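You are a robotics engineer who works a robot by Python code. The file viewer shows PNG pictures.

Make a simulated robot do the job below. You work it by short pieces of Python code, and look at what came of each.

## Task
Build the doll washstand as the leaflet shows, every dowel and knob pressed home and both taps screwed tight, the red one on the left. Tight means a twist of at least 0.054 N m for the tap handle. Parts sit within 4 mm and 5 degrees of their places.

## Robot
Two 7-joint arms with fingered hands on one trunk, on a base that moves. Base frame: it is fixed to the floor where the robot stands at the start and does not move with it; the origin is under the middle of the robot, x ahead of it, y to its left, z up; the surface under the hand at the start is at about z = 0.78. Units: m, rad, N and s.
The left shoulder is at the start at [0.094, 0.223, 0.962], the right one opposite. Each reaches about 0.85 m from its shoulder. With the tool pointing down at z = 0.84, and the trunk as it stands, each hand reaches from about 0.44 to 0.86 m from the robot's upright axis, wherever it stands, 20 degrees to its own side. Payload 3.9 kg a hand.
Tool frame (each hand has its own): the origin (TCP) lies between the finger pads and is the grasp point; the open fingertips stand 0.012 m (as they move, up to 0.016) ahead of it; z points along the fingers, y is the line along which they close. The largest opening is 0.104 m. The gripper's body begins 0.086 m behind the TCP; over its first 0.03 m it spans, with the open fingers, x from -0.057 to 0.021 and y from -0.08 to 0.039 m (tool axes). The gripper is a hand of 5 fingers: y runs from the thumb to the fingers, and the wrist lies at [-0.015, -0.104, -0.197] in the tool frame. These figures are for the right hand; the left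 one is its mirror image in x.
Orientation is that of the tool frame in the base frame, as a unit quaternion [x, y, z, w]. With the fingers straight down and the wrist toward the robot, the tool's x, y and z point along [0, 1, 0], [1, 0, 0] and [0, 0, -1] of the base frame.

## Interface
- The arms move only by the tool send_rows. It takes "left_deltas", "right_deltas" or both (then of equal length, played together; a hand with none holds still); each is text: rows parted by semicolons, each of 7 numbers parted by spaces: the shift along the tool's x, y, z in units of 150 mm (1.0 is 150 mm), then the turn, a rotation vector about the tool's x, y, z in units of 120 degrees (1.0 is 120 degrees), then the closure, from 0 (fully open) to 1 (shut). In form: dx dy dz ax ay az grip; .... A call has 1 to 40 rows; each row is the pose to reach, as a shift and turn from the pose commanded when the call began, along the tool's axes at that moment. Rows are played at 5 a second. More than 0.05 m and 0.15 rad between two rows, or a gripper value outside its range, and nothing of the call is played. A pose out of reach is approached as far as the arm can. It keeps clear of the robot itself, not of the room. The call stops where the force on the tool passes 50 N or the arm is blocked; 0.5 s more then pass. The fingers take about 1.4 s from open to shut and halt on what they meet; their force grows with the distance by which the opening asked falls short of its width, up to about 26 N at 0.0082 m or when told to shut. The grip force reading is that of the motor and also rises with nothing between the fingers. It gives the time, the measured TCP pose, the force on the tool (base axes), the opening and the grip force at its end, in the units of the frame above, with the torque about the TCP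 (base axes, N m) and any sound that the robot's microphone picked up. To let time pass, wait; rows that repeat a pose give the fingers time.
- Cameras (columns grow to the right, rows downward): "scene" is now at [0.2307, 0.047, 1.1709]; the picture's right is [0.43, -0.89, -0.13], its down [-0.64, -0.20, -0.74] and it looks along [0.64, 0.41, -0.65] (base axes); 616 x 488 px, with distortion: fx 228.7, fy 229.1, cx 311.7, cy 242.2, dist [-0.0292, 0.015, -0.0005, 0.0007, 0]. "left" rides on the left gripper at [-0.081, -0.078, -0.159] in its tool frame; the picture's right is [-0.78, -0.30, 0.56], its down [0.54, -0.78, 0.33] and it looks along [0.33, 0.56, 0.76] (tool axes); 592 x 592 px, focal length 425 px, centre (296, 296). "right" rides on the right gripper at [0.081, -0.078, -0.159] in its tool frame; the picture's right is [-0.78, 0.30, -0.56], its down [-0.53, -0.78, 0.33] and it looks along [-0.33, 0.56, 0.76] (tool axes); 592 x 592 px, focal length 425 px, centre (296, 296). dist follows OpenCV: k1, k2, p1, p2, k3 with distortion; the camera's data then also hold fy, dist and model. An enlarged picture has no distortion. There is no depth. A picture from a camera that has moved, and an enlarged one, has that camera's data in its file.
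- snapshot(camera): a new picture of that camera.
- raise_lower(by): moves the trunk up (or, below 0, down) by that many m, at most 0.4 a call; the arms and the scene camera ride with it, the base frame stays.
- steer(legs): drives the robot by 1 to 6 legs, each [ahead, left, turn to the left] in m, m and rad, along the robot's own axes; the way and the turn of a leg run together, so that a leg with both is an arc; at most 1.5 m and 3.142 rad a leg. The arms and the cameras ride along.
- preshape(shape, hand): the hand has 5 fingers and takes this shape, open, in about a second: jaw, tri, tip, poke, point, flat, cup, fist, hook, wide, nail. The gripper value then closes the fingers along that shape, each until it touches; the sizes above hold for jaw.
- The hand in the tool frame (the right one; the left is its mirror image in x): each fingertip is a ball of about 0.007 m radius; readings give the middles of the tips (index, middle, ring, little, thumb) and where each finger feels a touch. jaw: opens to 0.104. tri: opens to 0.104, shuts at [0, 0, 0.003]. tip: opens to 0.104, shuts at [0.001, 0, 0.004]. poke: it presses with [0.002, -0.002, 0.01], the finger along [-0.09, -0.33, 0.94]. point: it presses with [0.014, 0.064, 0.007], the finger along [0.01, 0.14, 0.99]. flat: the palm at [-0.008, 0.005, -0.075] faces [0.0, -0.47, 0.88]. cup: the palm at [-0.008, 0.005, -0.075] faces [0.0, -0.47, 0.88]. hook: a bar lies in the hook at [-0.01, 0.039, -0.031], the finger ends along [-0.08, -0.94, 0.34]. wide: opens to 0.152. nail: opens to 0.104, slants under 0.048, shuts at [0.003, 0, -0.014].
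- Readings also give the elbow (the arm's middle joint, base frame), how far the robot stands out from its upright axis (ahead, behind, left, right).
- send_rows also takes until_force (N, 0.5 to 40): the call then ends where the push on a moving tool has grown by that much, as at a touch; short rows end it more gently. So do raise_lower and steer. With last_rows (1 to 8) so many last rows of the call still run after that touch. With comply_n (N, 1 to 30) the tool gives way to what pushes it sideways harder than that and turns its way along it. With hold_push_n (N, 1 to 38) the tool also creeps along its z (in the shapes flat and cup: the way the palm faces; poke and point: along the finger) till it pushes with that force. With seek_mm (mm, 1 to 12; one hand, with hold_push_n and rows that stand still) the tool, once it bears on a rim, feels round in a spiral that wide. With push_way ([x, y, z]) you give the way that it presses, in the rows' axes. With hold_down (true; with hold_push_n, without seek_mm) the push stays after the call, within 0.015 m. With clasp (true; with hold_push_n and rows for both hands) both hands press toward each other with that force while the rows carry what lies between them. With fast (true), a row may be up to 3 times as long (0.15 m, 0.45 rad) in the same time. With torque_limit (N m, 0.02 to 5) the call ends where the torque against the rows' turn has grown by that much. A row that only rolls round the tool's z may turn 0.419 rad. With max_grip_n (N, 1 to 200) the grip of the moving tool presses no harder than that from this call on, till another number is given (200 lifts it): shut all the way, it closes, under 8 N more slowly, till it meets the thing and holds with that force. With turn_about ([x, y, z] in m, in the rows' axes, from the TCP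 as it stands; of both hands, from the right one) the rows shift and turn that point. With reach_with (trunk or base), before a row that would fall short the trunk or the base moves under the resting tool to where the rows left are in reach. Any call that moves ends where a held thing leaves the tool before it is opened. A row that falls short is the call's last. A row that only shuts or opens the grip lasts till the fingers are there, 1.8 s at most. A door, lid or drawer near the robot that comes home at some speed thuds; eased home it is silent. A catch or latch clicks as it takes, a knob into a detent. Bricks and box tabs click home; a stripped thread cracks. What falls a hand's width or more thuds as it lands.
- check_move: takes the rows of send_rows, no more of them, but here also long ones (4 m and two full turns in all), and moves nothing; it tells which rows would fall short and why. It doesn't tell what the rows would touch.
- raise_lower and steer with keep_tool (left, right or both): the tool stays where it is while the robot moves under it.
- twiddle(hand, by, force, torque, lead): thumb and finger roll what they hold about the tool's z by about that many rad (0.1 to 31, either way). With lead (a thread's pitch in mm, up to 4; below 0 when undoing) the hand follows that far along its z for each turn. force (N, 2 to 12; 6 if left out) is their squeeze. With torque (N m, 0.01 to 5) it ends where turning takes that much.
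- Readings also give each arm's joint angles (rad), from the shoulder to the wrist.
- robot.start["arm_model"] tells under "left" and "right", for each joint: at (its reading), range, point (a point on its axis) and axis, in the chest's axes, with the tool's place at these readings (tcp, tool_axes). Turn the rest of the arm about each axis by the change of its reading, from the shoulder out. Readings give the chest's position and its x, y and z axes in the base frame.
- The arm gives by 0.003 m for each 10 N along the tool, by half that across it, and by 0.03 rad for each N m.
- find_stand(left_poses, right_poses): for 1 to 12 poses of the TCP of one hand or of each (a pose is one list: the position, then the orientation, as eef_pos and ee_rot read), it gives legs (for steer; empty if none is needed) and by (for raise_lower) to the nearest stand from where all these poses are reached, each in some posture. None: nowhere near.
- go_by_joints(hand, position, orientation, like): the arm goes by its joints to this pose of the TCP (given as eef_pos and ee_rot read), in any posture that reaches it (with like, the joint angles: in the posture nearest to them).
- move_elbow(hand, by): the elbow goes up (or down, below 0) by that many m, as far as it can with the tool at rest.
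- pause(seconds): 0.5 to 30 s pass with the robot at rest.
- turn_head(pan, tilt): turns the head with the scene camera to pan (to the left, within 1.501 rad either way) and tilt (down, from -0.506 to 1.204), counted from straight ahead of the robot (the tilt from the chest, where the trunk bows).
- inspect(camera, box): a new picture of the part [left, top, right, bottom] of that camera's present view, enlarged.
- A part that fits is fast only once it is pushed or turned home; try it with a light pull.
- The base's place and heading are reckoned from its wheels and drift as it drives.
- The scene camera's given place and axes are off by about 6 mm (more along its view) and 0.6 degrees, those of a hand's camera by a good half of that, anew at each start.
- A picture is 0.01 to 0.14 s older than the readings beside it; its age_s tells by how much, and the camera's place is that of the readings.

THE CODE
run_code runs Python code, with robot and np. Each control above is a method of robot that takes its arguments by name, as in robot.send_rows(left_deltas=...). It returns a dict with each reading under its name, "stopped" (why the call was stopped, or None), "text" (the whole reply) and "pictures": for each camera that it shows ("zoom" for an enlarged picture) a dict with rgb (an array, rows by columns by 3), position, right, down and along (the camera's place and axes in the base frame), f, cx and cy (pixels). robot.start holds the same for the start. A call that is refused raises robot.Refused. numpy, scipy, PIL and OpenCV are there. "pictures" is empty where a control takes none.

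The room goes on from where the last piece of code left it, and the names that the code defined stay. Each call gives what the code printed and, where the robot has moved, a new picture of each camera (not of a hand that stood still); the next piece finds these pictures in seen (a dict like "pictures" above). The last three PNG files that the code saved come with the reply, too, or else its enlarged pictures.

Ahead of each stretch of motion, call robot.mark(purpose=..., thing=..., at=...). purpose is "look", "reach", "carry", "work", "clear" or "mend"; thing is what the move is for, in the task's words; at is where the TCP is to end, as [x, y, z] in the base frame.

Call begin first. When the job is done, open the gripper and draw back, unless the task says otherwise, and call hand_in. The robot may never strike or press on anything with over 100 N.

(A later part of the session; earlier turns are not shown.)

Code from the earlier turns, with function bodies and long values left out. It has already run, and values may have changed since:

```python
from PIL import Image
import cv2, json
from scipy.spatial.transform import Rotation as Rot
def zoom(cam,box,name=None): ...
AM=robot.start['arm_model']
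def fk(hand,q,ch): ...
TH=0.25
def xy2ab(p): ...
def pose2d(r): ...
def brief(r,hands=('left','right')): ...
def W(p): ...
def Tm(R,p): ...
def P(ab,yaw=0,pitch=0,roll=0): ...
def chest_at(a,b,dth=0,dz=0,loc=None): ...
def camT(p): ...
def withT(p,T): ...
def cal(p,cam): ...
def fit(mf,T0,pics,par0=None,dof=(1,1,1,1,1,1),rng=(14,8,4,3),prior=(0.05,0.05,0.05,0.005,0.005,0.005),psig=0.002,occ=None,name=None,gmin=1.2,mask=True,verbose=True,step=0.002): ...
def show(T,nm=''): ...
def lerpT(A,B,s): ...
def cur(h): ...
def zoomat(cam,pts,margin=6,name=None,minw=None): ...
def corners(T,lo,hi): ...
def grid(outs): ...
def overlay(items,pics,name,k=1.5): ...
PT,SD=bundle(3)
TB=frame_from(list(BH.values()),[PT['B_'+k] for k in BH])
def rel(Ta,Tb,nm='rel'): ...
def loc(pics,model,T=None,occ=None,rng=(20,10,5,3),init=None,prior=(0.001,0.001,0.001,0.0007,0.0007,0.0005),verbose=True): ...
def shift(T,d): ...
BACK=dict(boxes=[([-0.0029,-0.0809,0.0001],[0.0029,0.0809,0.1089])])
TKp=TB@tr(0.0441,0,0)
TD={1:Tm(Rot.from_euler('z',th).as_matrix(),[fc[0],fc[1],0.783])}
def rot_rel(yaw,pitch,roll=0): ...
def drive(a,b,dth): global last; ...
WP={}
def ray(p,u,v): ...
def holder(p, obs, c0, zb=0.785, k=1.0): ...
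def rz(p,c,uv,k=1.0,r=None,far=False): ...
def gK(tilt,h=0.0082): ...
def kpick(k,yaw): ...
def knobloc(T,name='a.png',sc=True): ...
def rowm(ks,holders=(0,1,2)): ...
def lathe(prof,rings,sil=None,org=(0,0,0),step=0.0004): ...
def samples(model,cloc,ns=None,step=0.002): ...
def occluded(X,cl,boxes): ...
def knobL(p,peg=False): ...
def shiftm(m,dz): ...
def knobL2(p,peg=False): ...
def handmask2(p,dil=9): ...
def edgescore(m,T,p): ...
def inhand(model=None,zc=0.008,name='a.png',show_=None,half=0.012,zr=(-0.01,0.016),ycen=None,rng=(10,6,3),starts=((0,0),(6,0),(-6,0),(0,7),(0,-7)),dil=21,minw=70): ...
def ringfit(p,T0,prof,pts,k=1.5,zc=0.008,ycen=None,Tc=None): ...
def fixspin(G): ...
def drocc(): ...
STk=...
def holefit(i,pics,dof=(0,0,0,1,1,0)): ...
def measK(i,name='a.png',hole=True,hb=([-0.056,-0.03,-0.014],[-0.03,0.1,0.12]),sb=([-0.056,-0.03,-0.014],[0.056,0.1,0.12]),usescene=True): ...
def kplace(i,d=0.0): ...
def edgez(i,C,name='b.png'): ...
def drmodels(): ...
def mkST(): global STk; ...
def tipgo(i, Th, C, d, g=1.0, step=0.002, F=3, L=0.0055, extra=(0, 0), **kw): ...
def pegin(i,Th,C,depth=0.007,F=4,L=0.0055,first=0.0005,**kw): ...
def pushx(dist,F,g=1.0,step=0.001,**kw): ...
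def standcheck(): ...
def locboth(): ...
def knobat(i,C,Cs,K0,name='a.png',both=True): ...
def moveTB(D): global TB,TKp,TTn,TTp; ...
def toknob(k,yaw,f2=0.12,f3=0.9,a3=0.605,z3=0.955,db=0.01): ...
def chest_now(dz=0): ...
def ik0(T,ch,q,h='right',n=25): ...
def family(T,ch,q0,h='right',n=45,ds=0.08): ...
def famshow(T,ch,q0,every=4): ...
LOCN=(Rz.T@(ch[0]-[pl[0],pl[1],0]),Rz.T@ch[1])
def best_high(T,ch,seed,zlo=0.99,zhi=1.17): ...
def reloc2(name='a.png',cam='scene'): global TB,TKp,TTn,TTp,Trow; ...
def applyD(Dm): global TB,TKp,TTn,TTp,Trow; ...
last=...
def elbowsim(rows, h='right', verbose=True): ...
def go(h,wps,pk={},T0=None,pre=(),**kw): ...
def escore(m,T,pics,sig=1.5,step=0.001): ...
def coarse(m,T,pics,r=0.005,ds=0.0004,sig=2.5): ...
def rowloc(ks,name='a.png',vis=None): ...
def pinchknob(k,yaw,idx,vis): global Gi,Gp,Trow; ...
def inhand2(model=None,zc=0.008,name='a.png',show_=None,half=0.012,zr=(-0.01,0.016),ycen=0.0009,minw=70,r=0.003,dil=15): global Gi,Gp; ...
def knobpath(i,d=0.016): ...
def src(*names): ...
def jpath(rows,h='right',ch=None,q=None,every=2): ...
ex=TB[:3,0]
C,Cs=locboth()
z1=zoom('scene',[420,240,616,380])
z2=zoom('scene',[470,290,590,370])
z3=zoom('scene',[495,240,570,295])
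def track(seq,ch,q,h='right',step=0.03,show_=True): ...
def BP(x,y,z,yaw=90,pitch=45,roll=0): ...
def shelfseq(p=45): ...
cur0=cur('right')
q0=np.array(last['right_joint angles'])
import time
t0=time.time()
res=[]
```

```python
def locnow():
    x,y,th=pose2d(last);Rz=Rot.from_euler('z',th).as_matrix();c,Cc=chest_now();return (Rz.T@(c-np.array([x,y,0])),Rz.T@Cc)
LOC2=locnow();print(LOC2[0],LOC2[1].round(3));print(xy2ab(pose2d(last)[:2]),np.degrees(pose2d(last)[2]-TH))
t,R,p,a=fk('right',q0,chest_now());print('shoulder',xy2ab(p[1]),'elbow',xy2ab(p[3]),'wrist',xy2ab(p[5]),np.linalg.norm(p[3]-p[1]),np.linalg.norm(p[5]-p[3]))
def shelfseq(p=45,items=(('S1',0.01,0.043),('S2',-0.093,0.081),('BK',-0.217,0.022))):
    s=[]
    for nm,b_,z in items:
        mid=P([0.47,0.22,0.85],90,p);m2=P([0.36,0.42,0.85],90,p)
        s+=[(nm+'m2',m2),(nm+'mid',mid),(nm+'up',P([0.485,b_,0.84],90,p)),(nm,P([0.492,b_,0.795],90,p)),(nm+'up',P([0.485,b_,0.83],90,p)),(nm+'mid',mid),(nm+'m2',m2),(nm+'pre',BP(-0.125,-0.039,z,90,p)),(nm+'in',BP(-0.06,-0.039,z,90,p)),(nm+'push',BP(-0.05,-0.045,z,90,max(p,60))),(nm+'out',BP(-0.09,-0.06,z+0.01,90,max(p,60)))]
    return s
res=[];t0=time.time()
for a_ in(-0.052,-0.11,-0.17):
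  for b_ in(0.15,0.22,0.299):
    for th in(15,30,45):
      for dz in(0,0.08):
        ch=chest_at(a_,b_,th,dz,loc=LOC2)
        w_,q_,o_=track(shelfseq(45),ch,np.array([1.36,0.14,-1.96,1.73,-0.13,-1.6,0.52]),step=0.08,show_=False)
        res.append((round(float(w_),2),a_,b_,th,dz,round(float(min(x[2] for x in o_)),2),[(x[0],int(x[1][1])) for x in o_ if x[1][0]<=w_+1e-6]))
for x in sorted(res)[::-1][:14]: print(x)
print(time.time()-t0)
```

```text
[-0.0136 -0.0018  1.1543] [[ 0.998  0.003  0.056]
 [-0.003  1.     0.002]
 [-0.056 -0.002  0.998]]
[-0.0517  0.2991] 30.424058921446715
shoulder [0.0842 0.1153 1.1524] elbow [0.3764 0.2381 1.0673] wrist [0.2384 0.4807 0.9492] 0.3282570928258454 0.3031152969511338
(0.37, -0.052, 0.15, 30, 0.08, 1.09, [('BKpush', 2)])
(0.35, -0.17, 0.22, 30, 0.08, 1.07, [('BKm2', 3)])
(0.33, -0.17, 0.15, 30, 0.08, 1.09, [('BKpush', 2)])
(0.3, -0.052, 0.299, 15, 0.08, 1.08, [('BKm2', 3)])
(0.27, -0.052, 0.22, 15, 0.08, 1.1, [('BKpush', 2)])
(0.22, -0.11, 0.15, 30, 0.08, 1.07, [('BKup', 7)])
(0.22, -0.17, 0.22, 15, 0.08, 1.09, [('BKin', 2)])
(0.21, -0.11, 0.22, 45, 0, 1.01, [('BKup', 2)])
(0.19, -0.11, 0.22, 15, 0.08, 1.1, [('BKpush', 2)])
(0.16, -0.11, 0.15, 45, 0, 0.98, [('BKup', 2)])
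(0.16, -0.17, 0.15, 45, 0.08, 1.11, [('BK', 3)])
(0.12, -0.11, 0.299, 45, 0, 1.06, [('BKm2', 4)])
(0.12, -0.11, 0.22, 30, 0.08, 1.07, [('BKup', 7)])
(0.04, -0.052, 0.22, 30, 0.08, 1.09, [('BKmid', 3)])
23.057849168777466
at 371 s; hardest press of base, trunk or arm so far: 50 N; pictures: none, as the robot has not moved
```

```python
res=[];t0=time.time()
for a_ in(-0.06,-0.10,-0.14):
  for b_ in(0.18,0.22,0.26,0.30):
    for th in(18,24,30):
      for dz in(0.06,0.1):
        ch=chest_at(a_,b_,th,dz,loc=LOC2)
        w_,q_,o_=track(shelfseq(45),ch,np.array([1.36,0.14,-1.96,1.73,-0.13,-1.6,0.52]),step=0.1,show_=False)
        res.append((round(float(w_),2),a_,b_,th,dz,round(float(min(x[2] for x in o_)),2),[(x[0],int(x[1][1])) for x in o_ if x[1][0]<=w_+1e-6]))
for x in sorted(res)[::-1][:12]: print(x)
x=sorted(res)[-1];track(shelfseq(45),chest_at(*x[1:5],loc=LOC2),np.array([1.36,0.14,-1.96,1.73,-0.13,-1.6,0.52]));print(time.time()-t0)
```

```text
(0.49, -0.1, 0.26, 24, 0.06, 1.06, [('S1m2', 6)])
(0.47, -0.06, 0.26, 18, 0.1, 1.08, [('S1m2', 6)])
(0.4, -0.06, 0.18, 30, 0.1, 1.09, [('BKup', 7)])
(0.4, -0.1, 0.18, 24, 0.06, 1.07, [('BKpush', 2)])
(0.39, -0.06, 0.3, 18, 0.06, 1.02, [('S2up', 1)])
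(0.39, -0.06, 0.22, 18, 0.06, 1.05, [('S1pre', 2)])
(0.39, -0.1, 0.22, 24, 0.06, 1.04, [('BKup', 1)])
(0.37, -0.1, 0.3, 24, 0.06, 1.03, [('BKmid', 1)])
(0.35, -0.14, 0.18, 24, 0.06, 1.1, [('BKpush', 2)])
(0.34, -0.1, 0.22, 18, 0.06, 1.09, [('BKpush', 2)])
(0.32, -0.06, 0.22, 30, 0.1, 1.1, [('BKup', 7)])
(0.32, -0.14, 0.22, 18, 0.06, 1.09, [('BKpush', 2)])
S1m2     q [ 1.32  0.48 -1.93  1.92  0.04 -1.05  0.64] m 0.49 j6 elbow [0.33 0.05 1.11] 
S1mid    q [ 1.4   1.09 -2.02  1.93 -0.12 -0.48  0.61] m 0.52 j4 elbow [ 0.28 -0.13  1.17] 
S1up     q [-0.37  1.38 -0.14  1.74 -0.87  0.17  1.01] m 0.55 j3 elbow [ 0.14 -0.24  1.14] 
S1       q [-0.17  1.23 -0.3   1.61 -0.94  0.24  0.95] m 0.83 j4 elbow [ 0.13 -0.22  1.09] 
S1up     q [-0.31  1.35 -0.19  1.72 -0.87  0.18  0.99] m 0.79 j4 elbow [ 0.14 -0.23  1.13] 
S1mid    q [ 1.43  1.08 -2.06  1.93 -0.15 -0.48  0.65] m 0.51 j3 elbow [ 0.28 -0.13  1.17] 
S1m2     q [ 1.35  0.47 -1.97  1.92  0.04 -1.05  0.68] m 0.51 j3 elbow [0.33 0.06 1.12] 
S1pre    q [ 1.32  0.24 -1.93  1.67  0.12 -1.04  0.66] m 0.61 j3 elbow [0.32 0.13 1.11] 
S1in     q [ 1.36  0.27 -1.93  1.51  0.18 -0.84  0.61] m 0.64 j3 elbow [0.32 0.12 1.12] 
S1push   q [ 1.29  0.25 -1.97  1.5  -0.14 -1.    0.67] m 0.59 j3 elbow [0.32 0.13 1.1 ] 
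S1out    q [ 1.28  0.28 -1.98  1.67 -0.14 -1.15  0.65] m 0.58 j3 elbow [0.32 0.12 1.1 ] 
S2m2     q [ 1.34  0.48 -1.96  1.92  0.04 -1.05  0.66] m 0.59 j3 elbow [0.33 0.05 1.12] 
S2mid    q [ 1.42  1.08 -2.05  1.93 -0.14 -0.48  0.64] m 0.52 j3 elbow [ 0.28 -0.13  1.17] 
S2up     q [-0.59  1.12  0.37  1.53 -0.96  0.61  0.86] m 0.52 j3 elbow [ 0.07 -0.24  1.09] 
S2       q [-0.39  1.05  0.19  1.39 -0.96  0.63  0.75] m 0.66 j1 elbow [ 0.08 -0.22  1.06] 
S2up     q [-0.56  1.11  0.33  1.5  -0.94  0.6   0.82] m 0.59 j1 elbow [ 0.08 -0.24  1.09] 
S2mid    q [ 1.42  1.08 -2.05  1.93 -0.14 -0.48  0.64] m 0.52 j3 elbow [ 0.28 -0.13  1.17] 
S2m2     q [ 1.34  0.48 -1.96  1.92  0.04 -1.05  0.67] m 0.52 j3 elbow [0.33 0.06 1.12] 
S2pre    q [ 1.39  0.26 -1.9   1.75  0.21 -1.08  0.62] m 0.62 j3 elbow [0.33 0.13 1.13] 
S2in     q [ 1.42  0.3  -1.9   1.59  0.26 -0.88  0.55] m 0.67 j3 elbow [0.33 0.11 1.14] 
S2push   q [ 1.36  0.28 -1.95  1.59 -0.05 -1.04  0.61] m 0.62 j3 elbow [0.32 0.12 1.12] 
S2out    q [ 1.36  0.3  -1.95  1.76 -0.06 -1.18  0.61] m 0.61 j3 elbow [0.33 0.11 1.12] 
BKm2     q [ 1.33  0.48 -1.95  1.92  0.04 -1.05  0.66] m 0.60 j4 elbow [0.33 0.05 1.12] 
BKmid    q [ 1.42  1.08 -2.04  1.93 -0.14 -0.48  0.63] m 0.52 j3 elbow [ 0.28 -0.13  1.17] 
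BKup     q [ 0.66  1.58 -1.56  1.09 -2.75 -0.88  3.08] m -0.08 j7 elbow [ 0.16 -0.23  1.2 ] 
BK       q [ 0.62  1.44 -1.59  0.91 -2.68 -0.93  3.03] m -0.05 j7 elbow [ 0.17 -0.22  1.16] 
BKup     q [ 0.66  1.56 -1.58  1.06 -2.73 -0.89  3.06] m -0.06 j7 elbow [ 0.16 -0.23  1.19] 
BKmid    q [ 1.4   1.09 -2.02  1.93 -0.12 -0.48  0.61] m -0.04 j7 elbow [ 0.28 -0.13  1.17] 
BKm2     q [ 1.32  0.48 -1.94  1.92  0.04 -1.05  0.64] m 0.52 j4 elbow [0.33 0.05 1.12] 
BKpre    q [ 1.25  0.24 -1.91  1.62  0.07 -1.01  0.65] m 0.64 j3 elbow [0.31 0.13 1.09] 
BKin     q [ 1.3   0.27 -1.91  1.46  0.13 -0.82  0.61] m 0.65 j2 elbow [0.32 0.12 1.1 ] 
BKpush   q [ 1.22  0.24 -1.95  1.44 -0.19 -0.97  0.66] m 0.62 j3 elbow [0.31 0.13 1.08] 
BKout    q [ 1.21  0.27 -1.96  1.61 -0.2  -1.12  0.65] m 0.61 j3 elbow [0.31 0.12 1.08] 
30.20067048072815
at 371 s; hardest press of base, trunk or arm so far: 50 N; pictures: none, as the robot has not moved
```

```python
def track(seq,ch,q,h='right',step=0.03,show_=True):
    rg=np.array(AM[h]['range']);t,R,_,_=fk(h,q,ch);A=Tm(R,t);worst=9;out=[]
    for nm,T in seq:
        n=int(max(np.linalg.norm(T[:3,3]-A[:3,3])/step,np.linalg.norm(Rot.from_matrix(A[:3,:3].T@T[:3,:3]).as_rotvec())/(4*step)))+1;mm=(9,0);ez=9;sv=9
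        for i in range(n):
            q,p,J=ik0(lerpT(A,T,(i+1)/n),ch,q,h);m=np.minimum(q-rg[:,0],rg[:,1]-q);mm=min(mm,(m.min(),m.argmin()+1));ez=min(ez,p[3][2]);sv=min(sv,np.linalg.svd(J)[1][-1])
        t,_,_,_=fk(h,q,ch);err=np.linalg.norm(t-T[:3,3]);A=T;worst=min(worst,mm[0] if err<0.003 else -1);out.append((nm,mm,ez,sv))
        if show_: print('%-8s q'%nm,q.round(2),'m %.2f j%d'%mm,'sv %.3f'%sv,'elbow',xy2ab(p[3]).round(2),'err %.3f'%err if err>0.002 else '')
    return worst,q,out
res=[];t0=time.time();qs=np.array([1.36,0.14,-1.96,1.73,-0.13,-1.6,0.52])
for a_ in(-0.04,-0.09):
  for b_ in(0.18,0.24,0.30):
    for th in(0,9,18):
      for dz in(0.06,0.11):
        ch=chest_at(a_,b_,th,dz,loc=LOC2)
        w_,q_,o_=track(shelfseq(45),ch,qs,step=0.05,show_=False)
        res.append((round(float(w_),2),a_,b_,th,dz,round(float(min(x[2] for x in o_)),2),round(float(min(x[3] for x in o_)),3),[(x[0],int(x[1][1])) for x in o_ if x[1][0]<=w_+1e-6]))
for x in sorted(res)[::-1][:14]: print(x)
print(time.time()-t0)
```

```text
(0.44, -0.09, 0.3, 9, 0.06, 1.07, 0.035, [('BK', 4)])
(0.34, -0.09, 0.24, 18, 0.11, 1.09, 0.011, [('BKm2', 3)])
(0.33, -0.04, 0.3, 0, 0.06, 1.05, 0.053, [('S1pre', 2)])
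(0.31, -0.09, 0.24, 9, 0.06, 1.05, 0.049, [('S1push', 2)])
(0.23, -0.04, 0.3, 9, 0.11, 1.09, 0.01, [('BKm2', 3)])
(0.23, -0.04, 0.24, 9, 0.06, 1.08, 0.027, [('BKpre', 2)])
(0.23, -0.09, 0.18, 18, 0.06, 1.08, 0.02, [('BKpush', 2)])
(0.21, -0.09, 0.24, 18, 0.06, 1.09, 0.015, [('BKmid', 3)])
(0.16, -0.04, 0.3, 9, 0.06, 1.09, 0.024, [('BKm2', 3)])
(0.16, -0.04, 0.24, 9, 0.11, 1.1, 0.018, [('BKpush', 2)])
(0.16, -0.04, 0.24, 0, 0.06, 1.04, 0.063, [('S1in', 2)])
(0.16, -0.04, 0.18, 18, 0.11, 1.07, 0.011, [('BKup', 7)])
(0.15, -0.09, 0.18, 18, 0.11, 1.09, 0.009, [('BKpush', 2)])
(0.14, -0.09, 0.24, 9, 0.11, 1.11, 0.033, [('BKpush', 2)])
19.202356576919556
at 371 s; hardest press of base, trunk or arm so far: 50 N; pictures: none, as the robot has not moved
```

```python
track([('back',BP(-0.095,0.03,0.092,90,70)),('right',P([0.365,0.51,0.885],90,50))],chest_now(),q0)
_,qq,_=track([('back',BP(-0.095,0.03,0.092,90,70)),('right',P([0.365,0.51,0.885],90,50))],chest_now(),q0,show_=False)
track(shelfseq(45)[1:],chest_at(-0.06,0.305,4,0.06,loc=LOC2),qq);
```

```text
back     q [ 1.39  0.2  -1.93  1.85 -0.08 -1.53  0.53] m 0.48 j6 sv 0.163 elbow [0.38 0.23 1.07] 
right    q [ 1.4   0.42 -1.8   2.11  0.18 -1.42  0.56] m 0.41 j4 sv 0.141 elbow [0.4  0.17 1.08] 
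S1mid    q [ 1.4   0.79 -1.98  1.81  0.07 -0.35  0.36] m 0.42 j4 sv 0.084 elbow [ 0.23 -0.12  1.15] 
S1up     q [ 1.41  1.16 -2.02  1.59 -0.01  0.22  0.28] m 0.54 j3 sv 0.057 elbow [ 0.14 -0.2   1.17] 
S1       q [ 1.19  1.09 -1.85  1.45  0.05  0.26  0.15] m 0.64 j3 sv 0.062 elbow [ 0.15 -0.19  1.14] 
S1up     q [ 1.35  1.15 -1.97  1.57  0.    0.22  0.25] m 0.59 j3 sv 0.059 elbow [ 0.14 -0.2   1.16] 
S1mid    q [ 1.4   0.79 -1.97  1.81  0.08 -0.35  0.34] m 0.57 j3 sv 0.057 elbow [ 0.23 -0.12  1.15] 
S1m2     q [ 1.23  0.28 -1.88  1.88  0.06 -0.94  0.42] m 0.60 j4 sv 0.089 elbow [0.28 0.03 1.08] 
S1pre    q [ 1.19  0.04 -1.85  1.65  0.1  -0.96  0.41] m 0.44 j2 sv 0.126 elbow [0.27 0.11 1.07] 
S1in     q [ 1.25  0.04 -1.84  1.46  0.19 -0.77  0.36] m 0.44 j2 sv 0.109 elbow [0.28 0.11 1.09] 
S1push   q [ 1.15  0.05 -1.86  1.46 -0.2  -0.87  0.43] m 0.45 j2 sv 0.116 elbow [0.27 0.1  1.06] 
S1out    q [ 1.14  0.1  -1.88  1.64 -0.21 -1.01  0.42] m 0.47 j2 sv 0.125 elbow [0.27 0.09 1.05] 
S2m2     q [ 1.22  0.28 -1.86  1.88  0.07 -0.94  0.39] m 0.56 j2 sv 0.124 elbow [0.28 0.03 1.08] 
S2mid    q [ 1.38  0.79 -1.95  1.81  0.11 -0.35  0.3 ] m 0.60 j4 sv 0.082 elbow [ 0.23 -0.12  1.15] 
S2up     q [ 1.43  1.24 -2.07  1.35  0.04  0.53  0.2 ] m 0.49 j3 sv 0.056 elbow [ 0.12 -0.22  1.18] 
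S2       q [ 1.26  1.14 -1.99  1.2   0.17  0.57  0.06] m 0.54 j3 sv 0.083 elbow [ 0.14 -0.2   1.15] 
S2up     q [ 1.39  1.22 -2.05  1.32  0.08  0.54  0.16] m 0.51 j3 sv 0.079 elbow [ 0.12 -0.21  1.17] 
S2mid    q [ 1.36  0.8  -1.92  1.81  0.14 -0.35  0.25] m 0.51 j3 sv 0.056 elbow [ 0.23 -0.13  1.14] 
S2m2     q [ 1.18  0.29 -1.82  1.88  0.07 -0.94  0.35] m 0.60 j4 sv 0.087 elbow [0.27 0.02 1.07] 
S2pre    q [ 1.22  0.06 -1.77  1.72  0.18 -1.03  0.33] m 0.46 j2 sv 0.126 elbow [0.28 0.1  1.08] 
S2in     q [ 1.27  0.07 -1.75  1.54  0.28 -0.84  0.25] m 0.47 j2 sv 0.112 elbow [0.29 0.1  1.1 ] 
S2push   q [ 1.19  0.07 -1.79  1.56 -0.11 -0.92  0.32] m 0.47 j2 sv 0.118 elbow [0.27 0.09 1.07] 
S2out    q [ 1.17  0.12 -1.81  1.73 -0.13 -1.05  0.32] m 0.50 j2 sv 0.129 elbow [0.27 0.08 1.06] 
BKm2     q [ 1.17  0.29 -1.81  1.88  0.07 -0.95  0.33] m 0.58 j2 sv 0.124 elbow [0.27 0.02 1.07] 
BKmid    q [ 1.35  0.8  -1.91  1.81  0.16 -0.35  0.23] m 0.60 j4 sv 0.080 elbow [ 0.22 -0.13  1.14] 
BKup     q [ 1.36  1.16 -2.14  0.83  0.19  0.98  0.11] m 0.40 j3 sv 0.055 elbow [ 0.14 -0.2   1.16] 
BK       q [ 1.17  1.01 -2.09  0.57  0.32  1.08  0.04] m 0.45 j3 sv 0.043 elbow [ 0.16 -0.18  1.12] 
BKup     q [ 1.32  1.14 -2.14  0.79  0.22  1.    0.08] m 0.43 j3 sv 0.053 elbow [ 0.14 -0.2   1.16] 
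BKmid    q [ 1.31  0.81 -1.86  1.81  0.21 -0.36  0.15] m 0.40 j3 sv 0.055 elbow [ 0.22 -0.13  1.13] 
BKm2     q [ 1.12  0.31 -1.75  1.88  0.07 -0.95  0.27] m 0.60 j4 sv 0.085 elbow [0.26 0.02 1.06] 
BKpre    q [ 1.05  0.06 -1.75  1.6   0.04 -0.93  0.29] m 0.46 j2 sv 0.126 elbow [0.25 0.1  1.03] 
BKin     q [ 1.12  0.05 -1.74  1.41  0.14 -0.75  0.23] m 0.45 j2 sv 0.109 elbow [0.26 0.1  1.05] 
BKpush   q [ 1.01  0.06 -1.74  1.4  -0.28 -0.81  0.32] m 0.46 j2 sv 0.112 elbow [0.25 0.1  1.02] 
BKout    q [ 0.99  0.11 -1.76  1.59 -0.29 -0.94  0.3 ] m 0.49 j2 sv 0.118 elbow [0.24 0.08 1.02]
at 371 s; hardest press of base, trunk or arm so far: 50 N; pictures: none, as the robot has not moved
```

```python
T0=cur('right');Ci=np.linalg.inv(C);Te=P([0.365,0.51,0.885],90,50)
robot.mark(purpose='clear',thing='third knob',at=list(map(float,Te[:3,3])))
Tb_=T0.copy();Tb_[:3,3]-=ex*0.03
r=go('right',[(Tb_,0.7,0.012),(Te,0.5,0.03)],T0=T0,pre=[(T0,0.78)],pk=dict(blend=0.012))
z=zoomat('scene',corners(TB,[-0.056,-0.1,-0.014],[0.056,0.1,0.13]),name='a.png')
```

```text
elbow z 1.07 1.06 1.06 1.07 1.08 1.08 | least margin 0.41 j4
t 375.0 stopped: None base [-0.1241, 0.277, 0.781]
right pos [0.2265, 0.5844, 0.8853] ab [0.364  0.5102 0.8853] q [-0.114, 0.898, 0.051, 0.422] F [-0.5, 0.0, 0.2] M [0.03, -0.02, 0.0] open 0.0496 gf 0.0 j [1.384, 0.428, -1.78, 2.119, 0.175, -1.433, 0.545]
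  > right joints allow a turn about the tool's z of: [2.094, -3.665]
  > hardest press of base, trunk or arm so far: 50 N
  > stops so far: 1
   rows 9 err mm [-1.5  0.9 -0.4] mrad [ 3. -5. -5.]
elbow [0.4008 0.166  1.0756]
at 375 s; hardest press of base, trunk or arm so far: 50 N; pictures: scene, right, a.png
```

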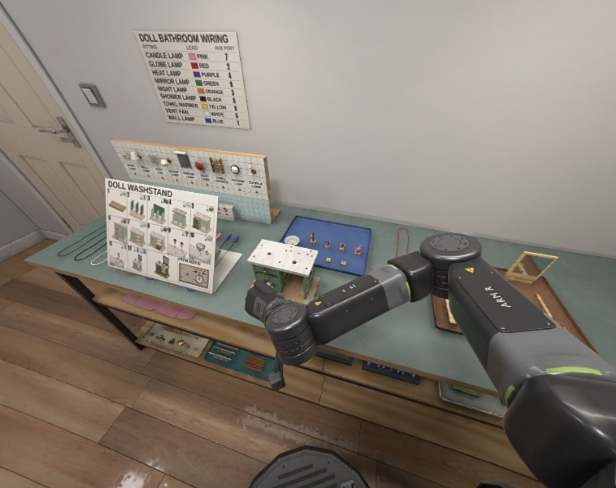

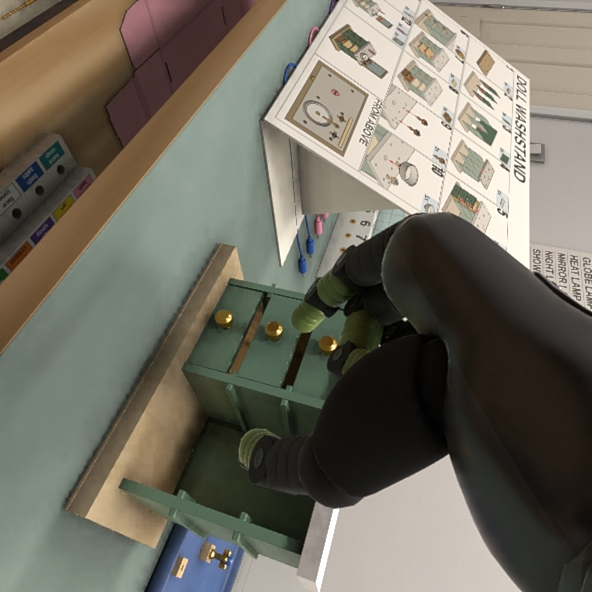

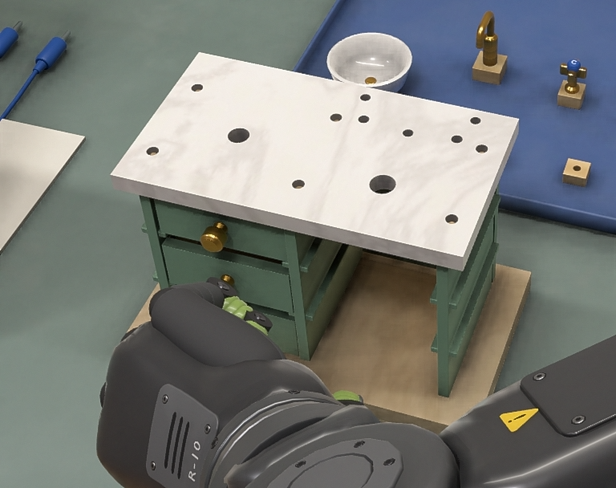

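```python
zw=handmask2(zoomat('right',corners(TB,[-0.056,-0.1,-0.014],[0.056,0.1,0.13])),9)
ztap=cal(zoom('right',[160,520,260,590]),'right')
zb=handmask2(zoomat('right',corners(TB,[-0.04,-0.085,0.0],[0.045,0.0,0.12])),9)
(zw,zb),C=loc([zw,zb],STk,rng=(14,8,4,3));ztap=withT(ztap,C@camT(ztap))
V11=dict(zw=zw,zb=zb,ztap=ztap)
print(BACK['boxes']);rel(TB,TKp,'back')
overlay([(TB,STk),(TKp,dict(boxes=BACK['boxes']))],[zw,zb],'a.png',k=1.6)
Image.fromarray(cv2.resize(np.rot90(ztap['rgb'],1).copy(),None,fx=2,fy=2,interpolation=cv2.INTER_CUBIC)).save('b.png')
```

```text
fit n [972, 662] med [0.23, 0.27] moved [ 3.2 -1.5  0.1  0.3  0.5 -0.6] sd [0.21 0.42 0.45 0.06 0.02 0.03] par []
[([-0.0029, -0.0809, 0.0001], [0.0029, 0.0809, 0.1099])]
back mm [44.1  0.   0. ] deg [ 0.  0. -0.]
at 375 s; hardest press of base, trunk or arm so far: 50 N; pictures: a.png, b.png
```

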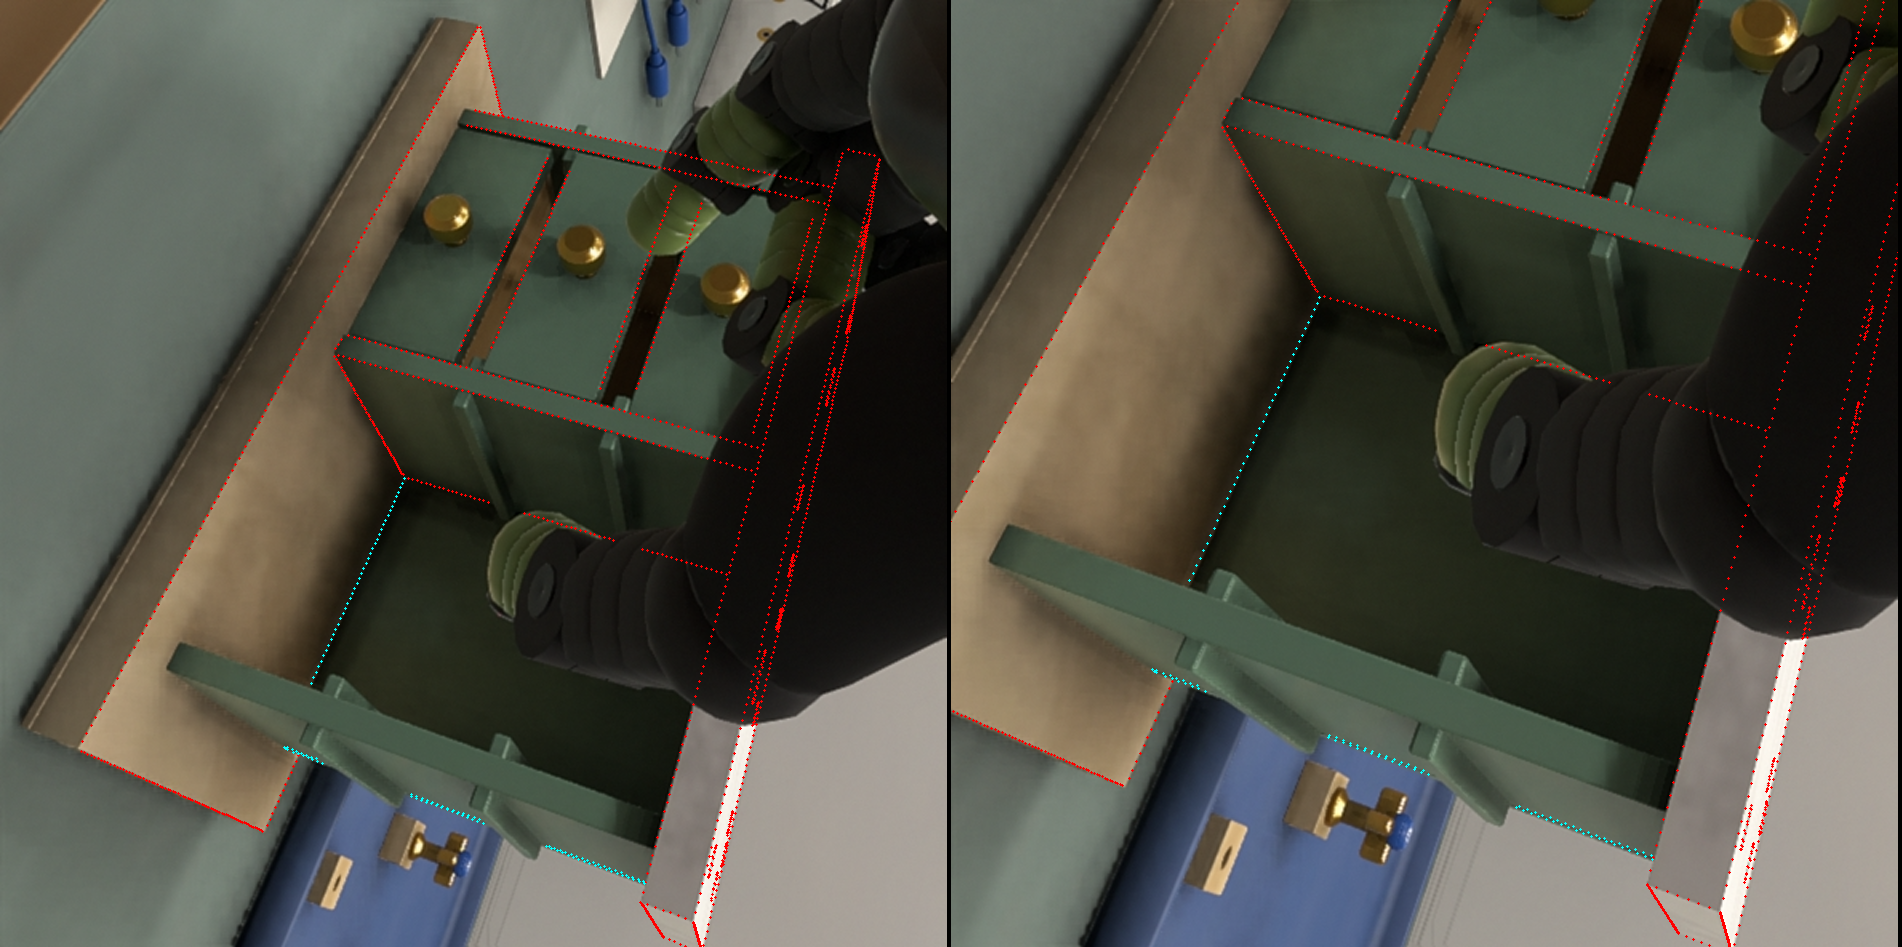

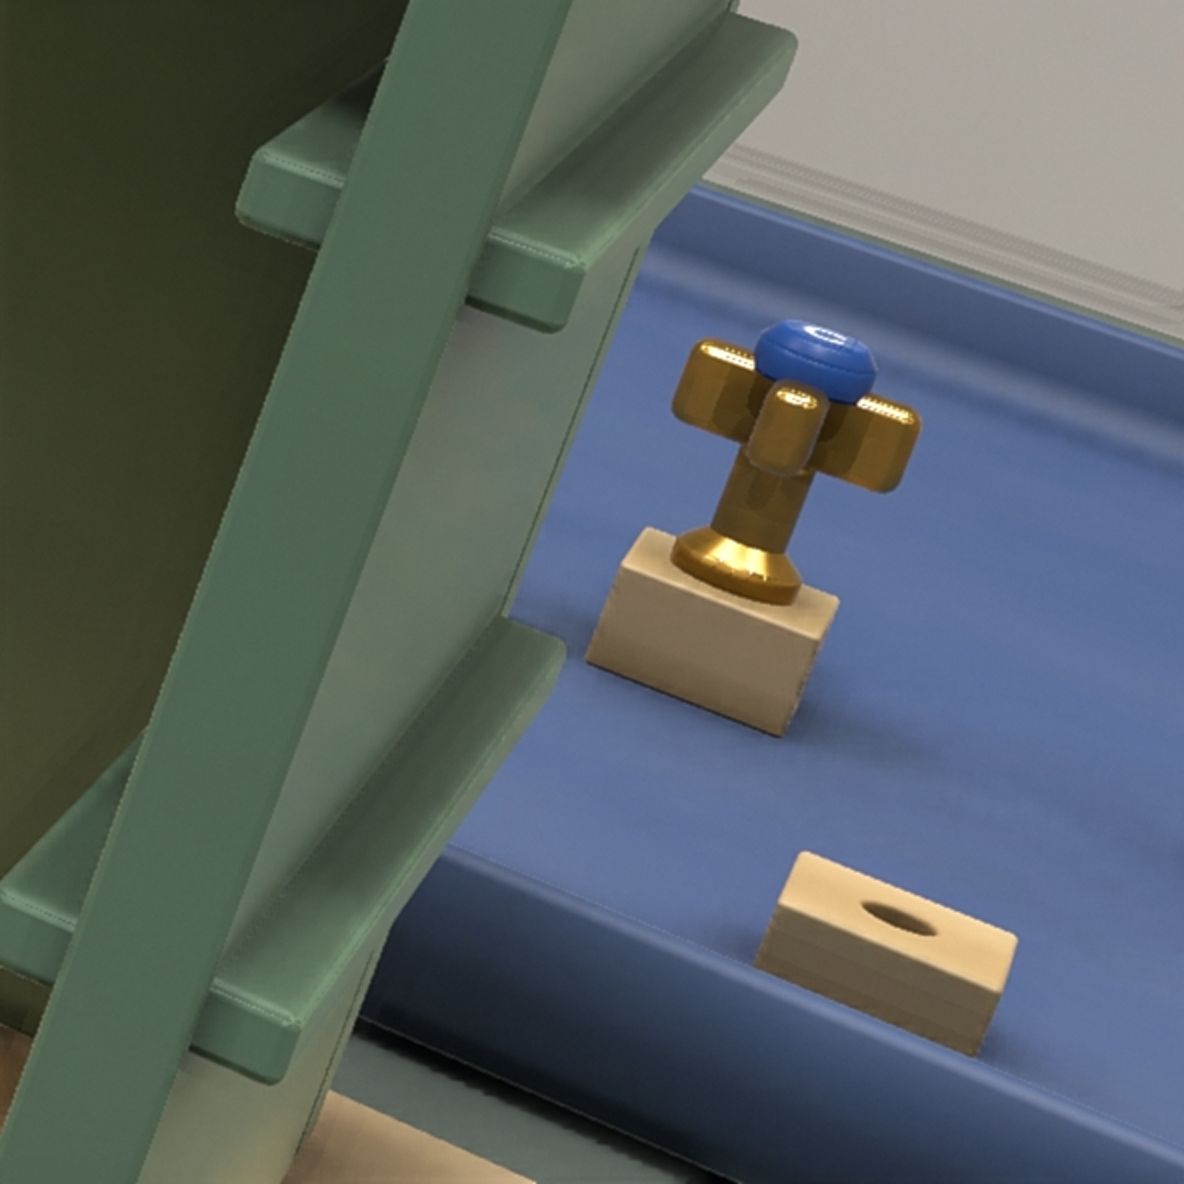

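```python
robot.mark(purpose='reach',thing='first shelf',at=list(map(float,W([0.492,0.01,0.795]))))
last=robot.raise_lower(by=0.06);brief(last,['right'])
drive(-0.06,0.29,4)
print(xy2ab(last['left_eef_pos']))
Dm=reloc2('a.png');
```

```text
t 376.4 stopped: None base [-0.1241, 0.277, 0.781]
right pos [0.2268, 0.5849, 0.9442] ab [0.3645 0.5106 0.9442] q [-0.114, 0.898, 0.051, 0.422] F [-0.5, -0.1, 1.3] M [0.0, 0.0, -0.02] open 0.0496 gf 0.1 j [0.85, 0.408, -1.264, 2.077, 0.003, -1.435, 0.045]
  > hardest press of base, trunk or arm so far: 50 N
  > stops so far: 1
t 378.5 stopped: None base [-0.1288, 0.2672, 0.305]
right pos [0.3239, 0.3809, 0.9449] ab [0.4081 0.2889 0.9449] q [0.099, 0.9, -0.049, 0.422] F [-0.4, 0.7, 0.5] M [-0.02, -0.02, -0.01] open 0.0497 gf 0.1 j [0.853, 0.408, -1.265, 2.077, 0.003, -1.435, 0.047]
  > hardest press of base, trunk or arm so far: 50 N
  > stops so far: 1
[-0.0587  0.2908] 3.151267873219527
[0.2853 0.7841 1.2601]
fit n [1650] med [0.25] moved [  0.    0.  -10.3   5.3  -6.1   0. ] sd [0.   0.   0.44 0.03 0.02 0.  ] par []
drift mm [ 5.27 -6.15  0.  ] deg [ 0.    0.   -0.59]
at 378 s; hardest press of base, trunk or arm so far: 50 N; pictures: scene, right, left, a.png
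```

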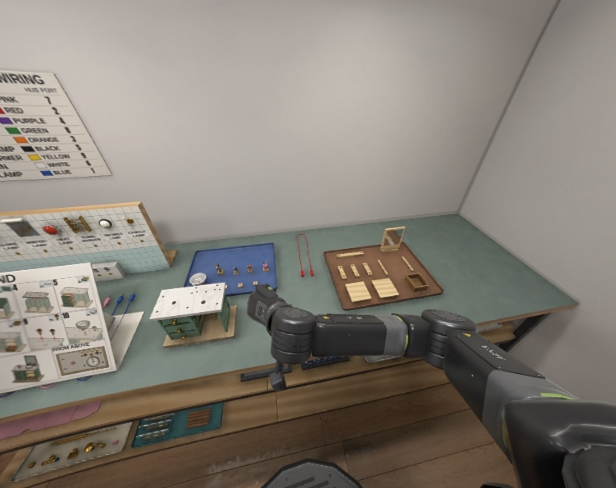

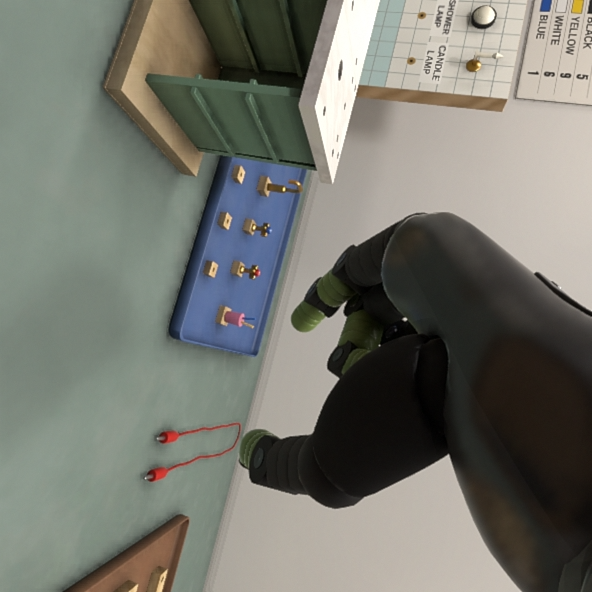

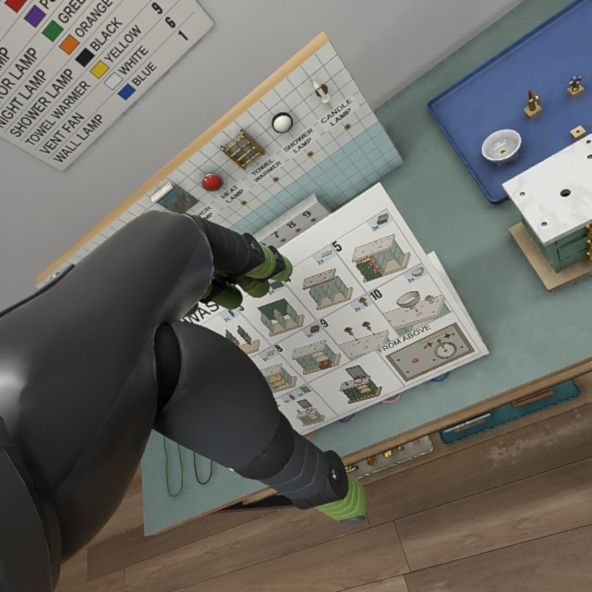

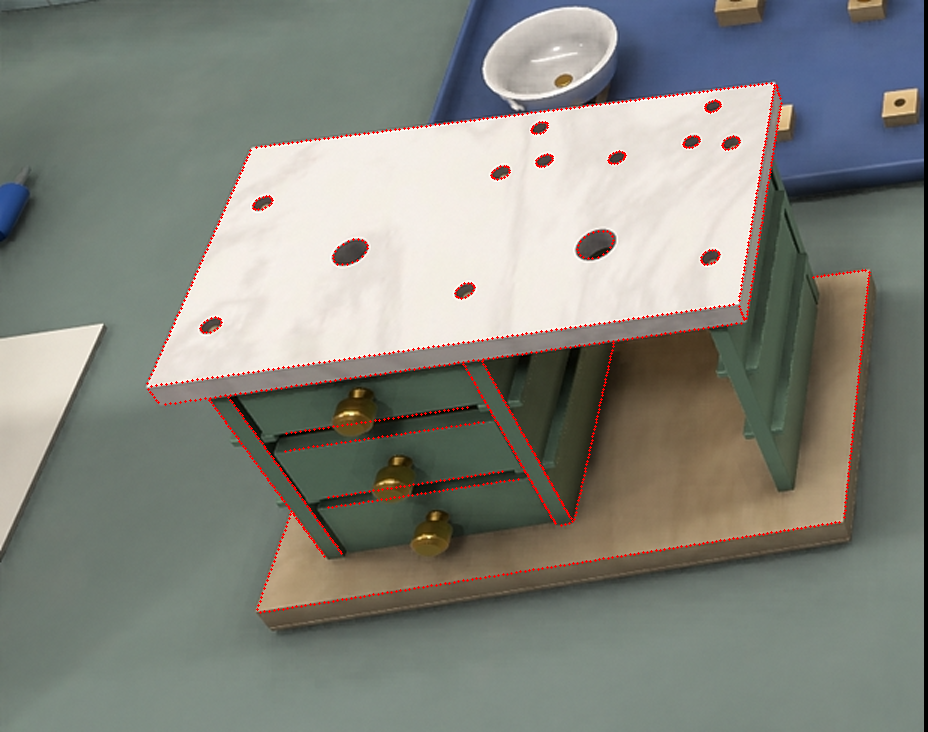

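```python
applyD(Dm)
zw=cal(zoom('right',[95,0,385,200]),'right')
Tn,_=fit(STk,TB,[zw],dof=(0,0,1,1,1,0),rng=(14,8,4,3),prior=(1,1,0.02,0.01,0.01,1),step=0.001);rel(TB,Tn,'hand vs scene')
applyD(Tn@np.linalg.inv(TB));show(TB,'TB')
(zw,),C=loc([zw],STk,rng=(8,4,3))
V12={k:cal(zoom('right',b_),'right') for k,b_ in dict(spout=[235,150,333,225],taps=[200,200,300,300],cup=[190,275,288,360]).items()}
V12={k:withT(p,C@camT(p)) for k,p in V12.items()}
Image.fromarray(grid([cv2.resize(np.rot90(p['rgb'],1).copy(),None,fx=1.5,fy=1.5,interpolation=cv2.INTER_CUBIC) for p in V12.values()])).save('a.png')
zs=zoomat('scene',corners(TB,[-0.056,-0.1,-0.014],[0.056,0.1,0.13]));(zs,),Cs=loc([zs],STk,rng=(8,5,3))
V13={k:cal(zoom('scene',b_),'scene') for k,b_ in dict(sh=[335,268,405,315],bk=[395,262,440,298],mir=[370,218,420,258],tray=[315,235,450,315]).items()}
Image.fromarray(grid([cv2.resize(p['rgb'],None,fx=1.5,fy=1.5,interpolation=cv2.INTER_CUBIC) for p in V13.values()])).save('b.png')
```

```text
fit n [958] med [0.35] moved [ 0.   0.  -2.8  0.4  0.9  0. ] sd [0.   0.   0.91 0.07 0.03 0.  ] par []
hand vs scene mm [0.39 0.93 0.  ] deg [ 0.    0.   -0.16]
TB ab [0.4898 0.5275 0.7961] rpy [ 0.    0.   -1.75]
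fit n [691] med [0.13] moved [ 1.6 -3.   0.1  0.1  0.   0.2] sd [0.36 0.42 0.75 0.1  0.06 0.04] par []
fit n [1506] med [0.18] moved [ 0.9 -2.7  2.7 -0.4 -1.   0.3] sd [0.46 0.48 0.54 0.11 0.09 0.14] par []
at 378 s; hardest press of base, trunk or arm so far: 50 N; pictures: a.png, b.png
```

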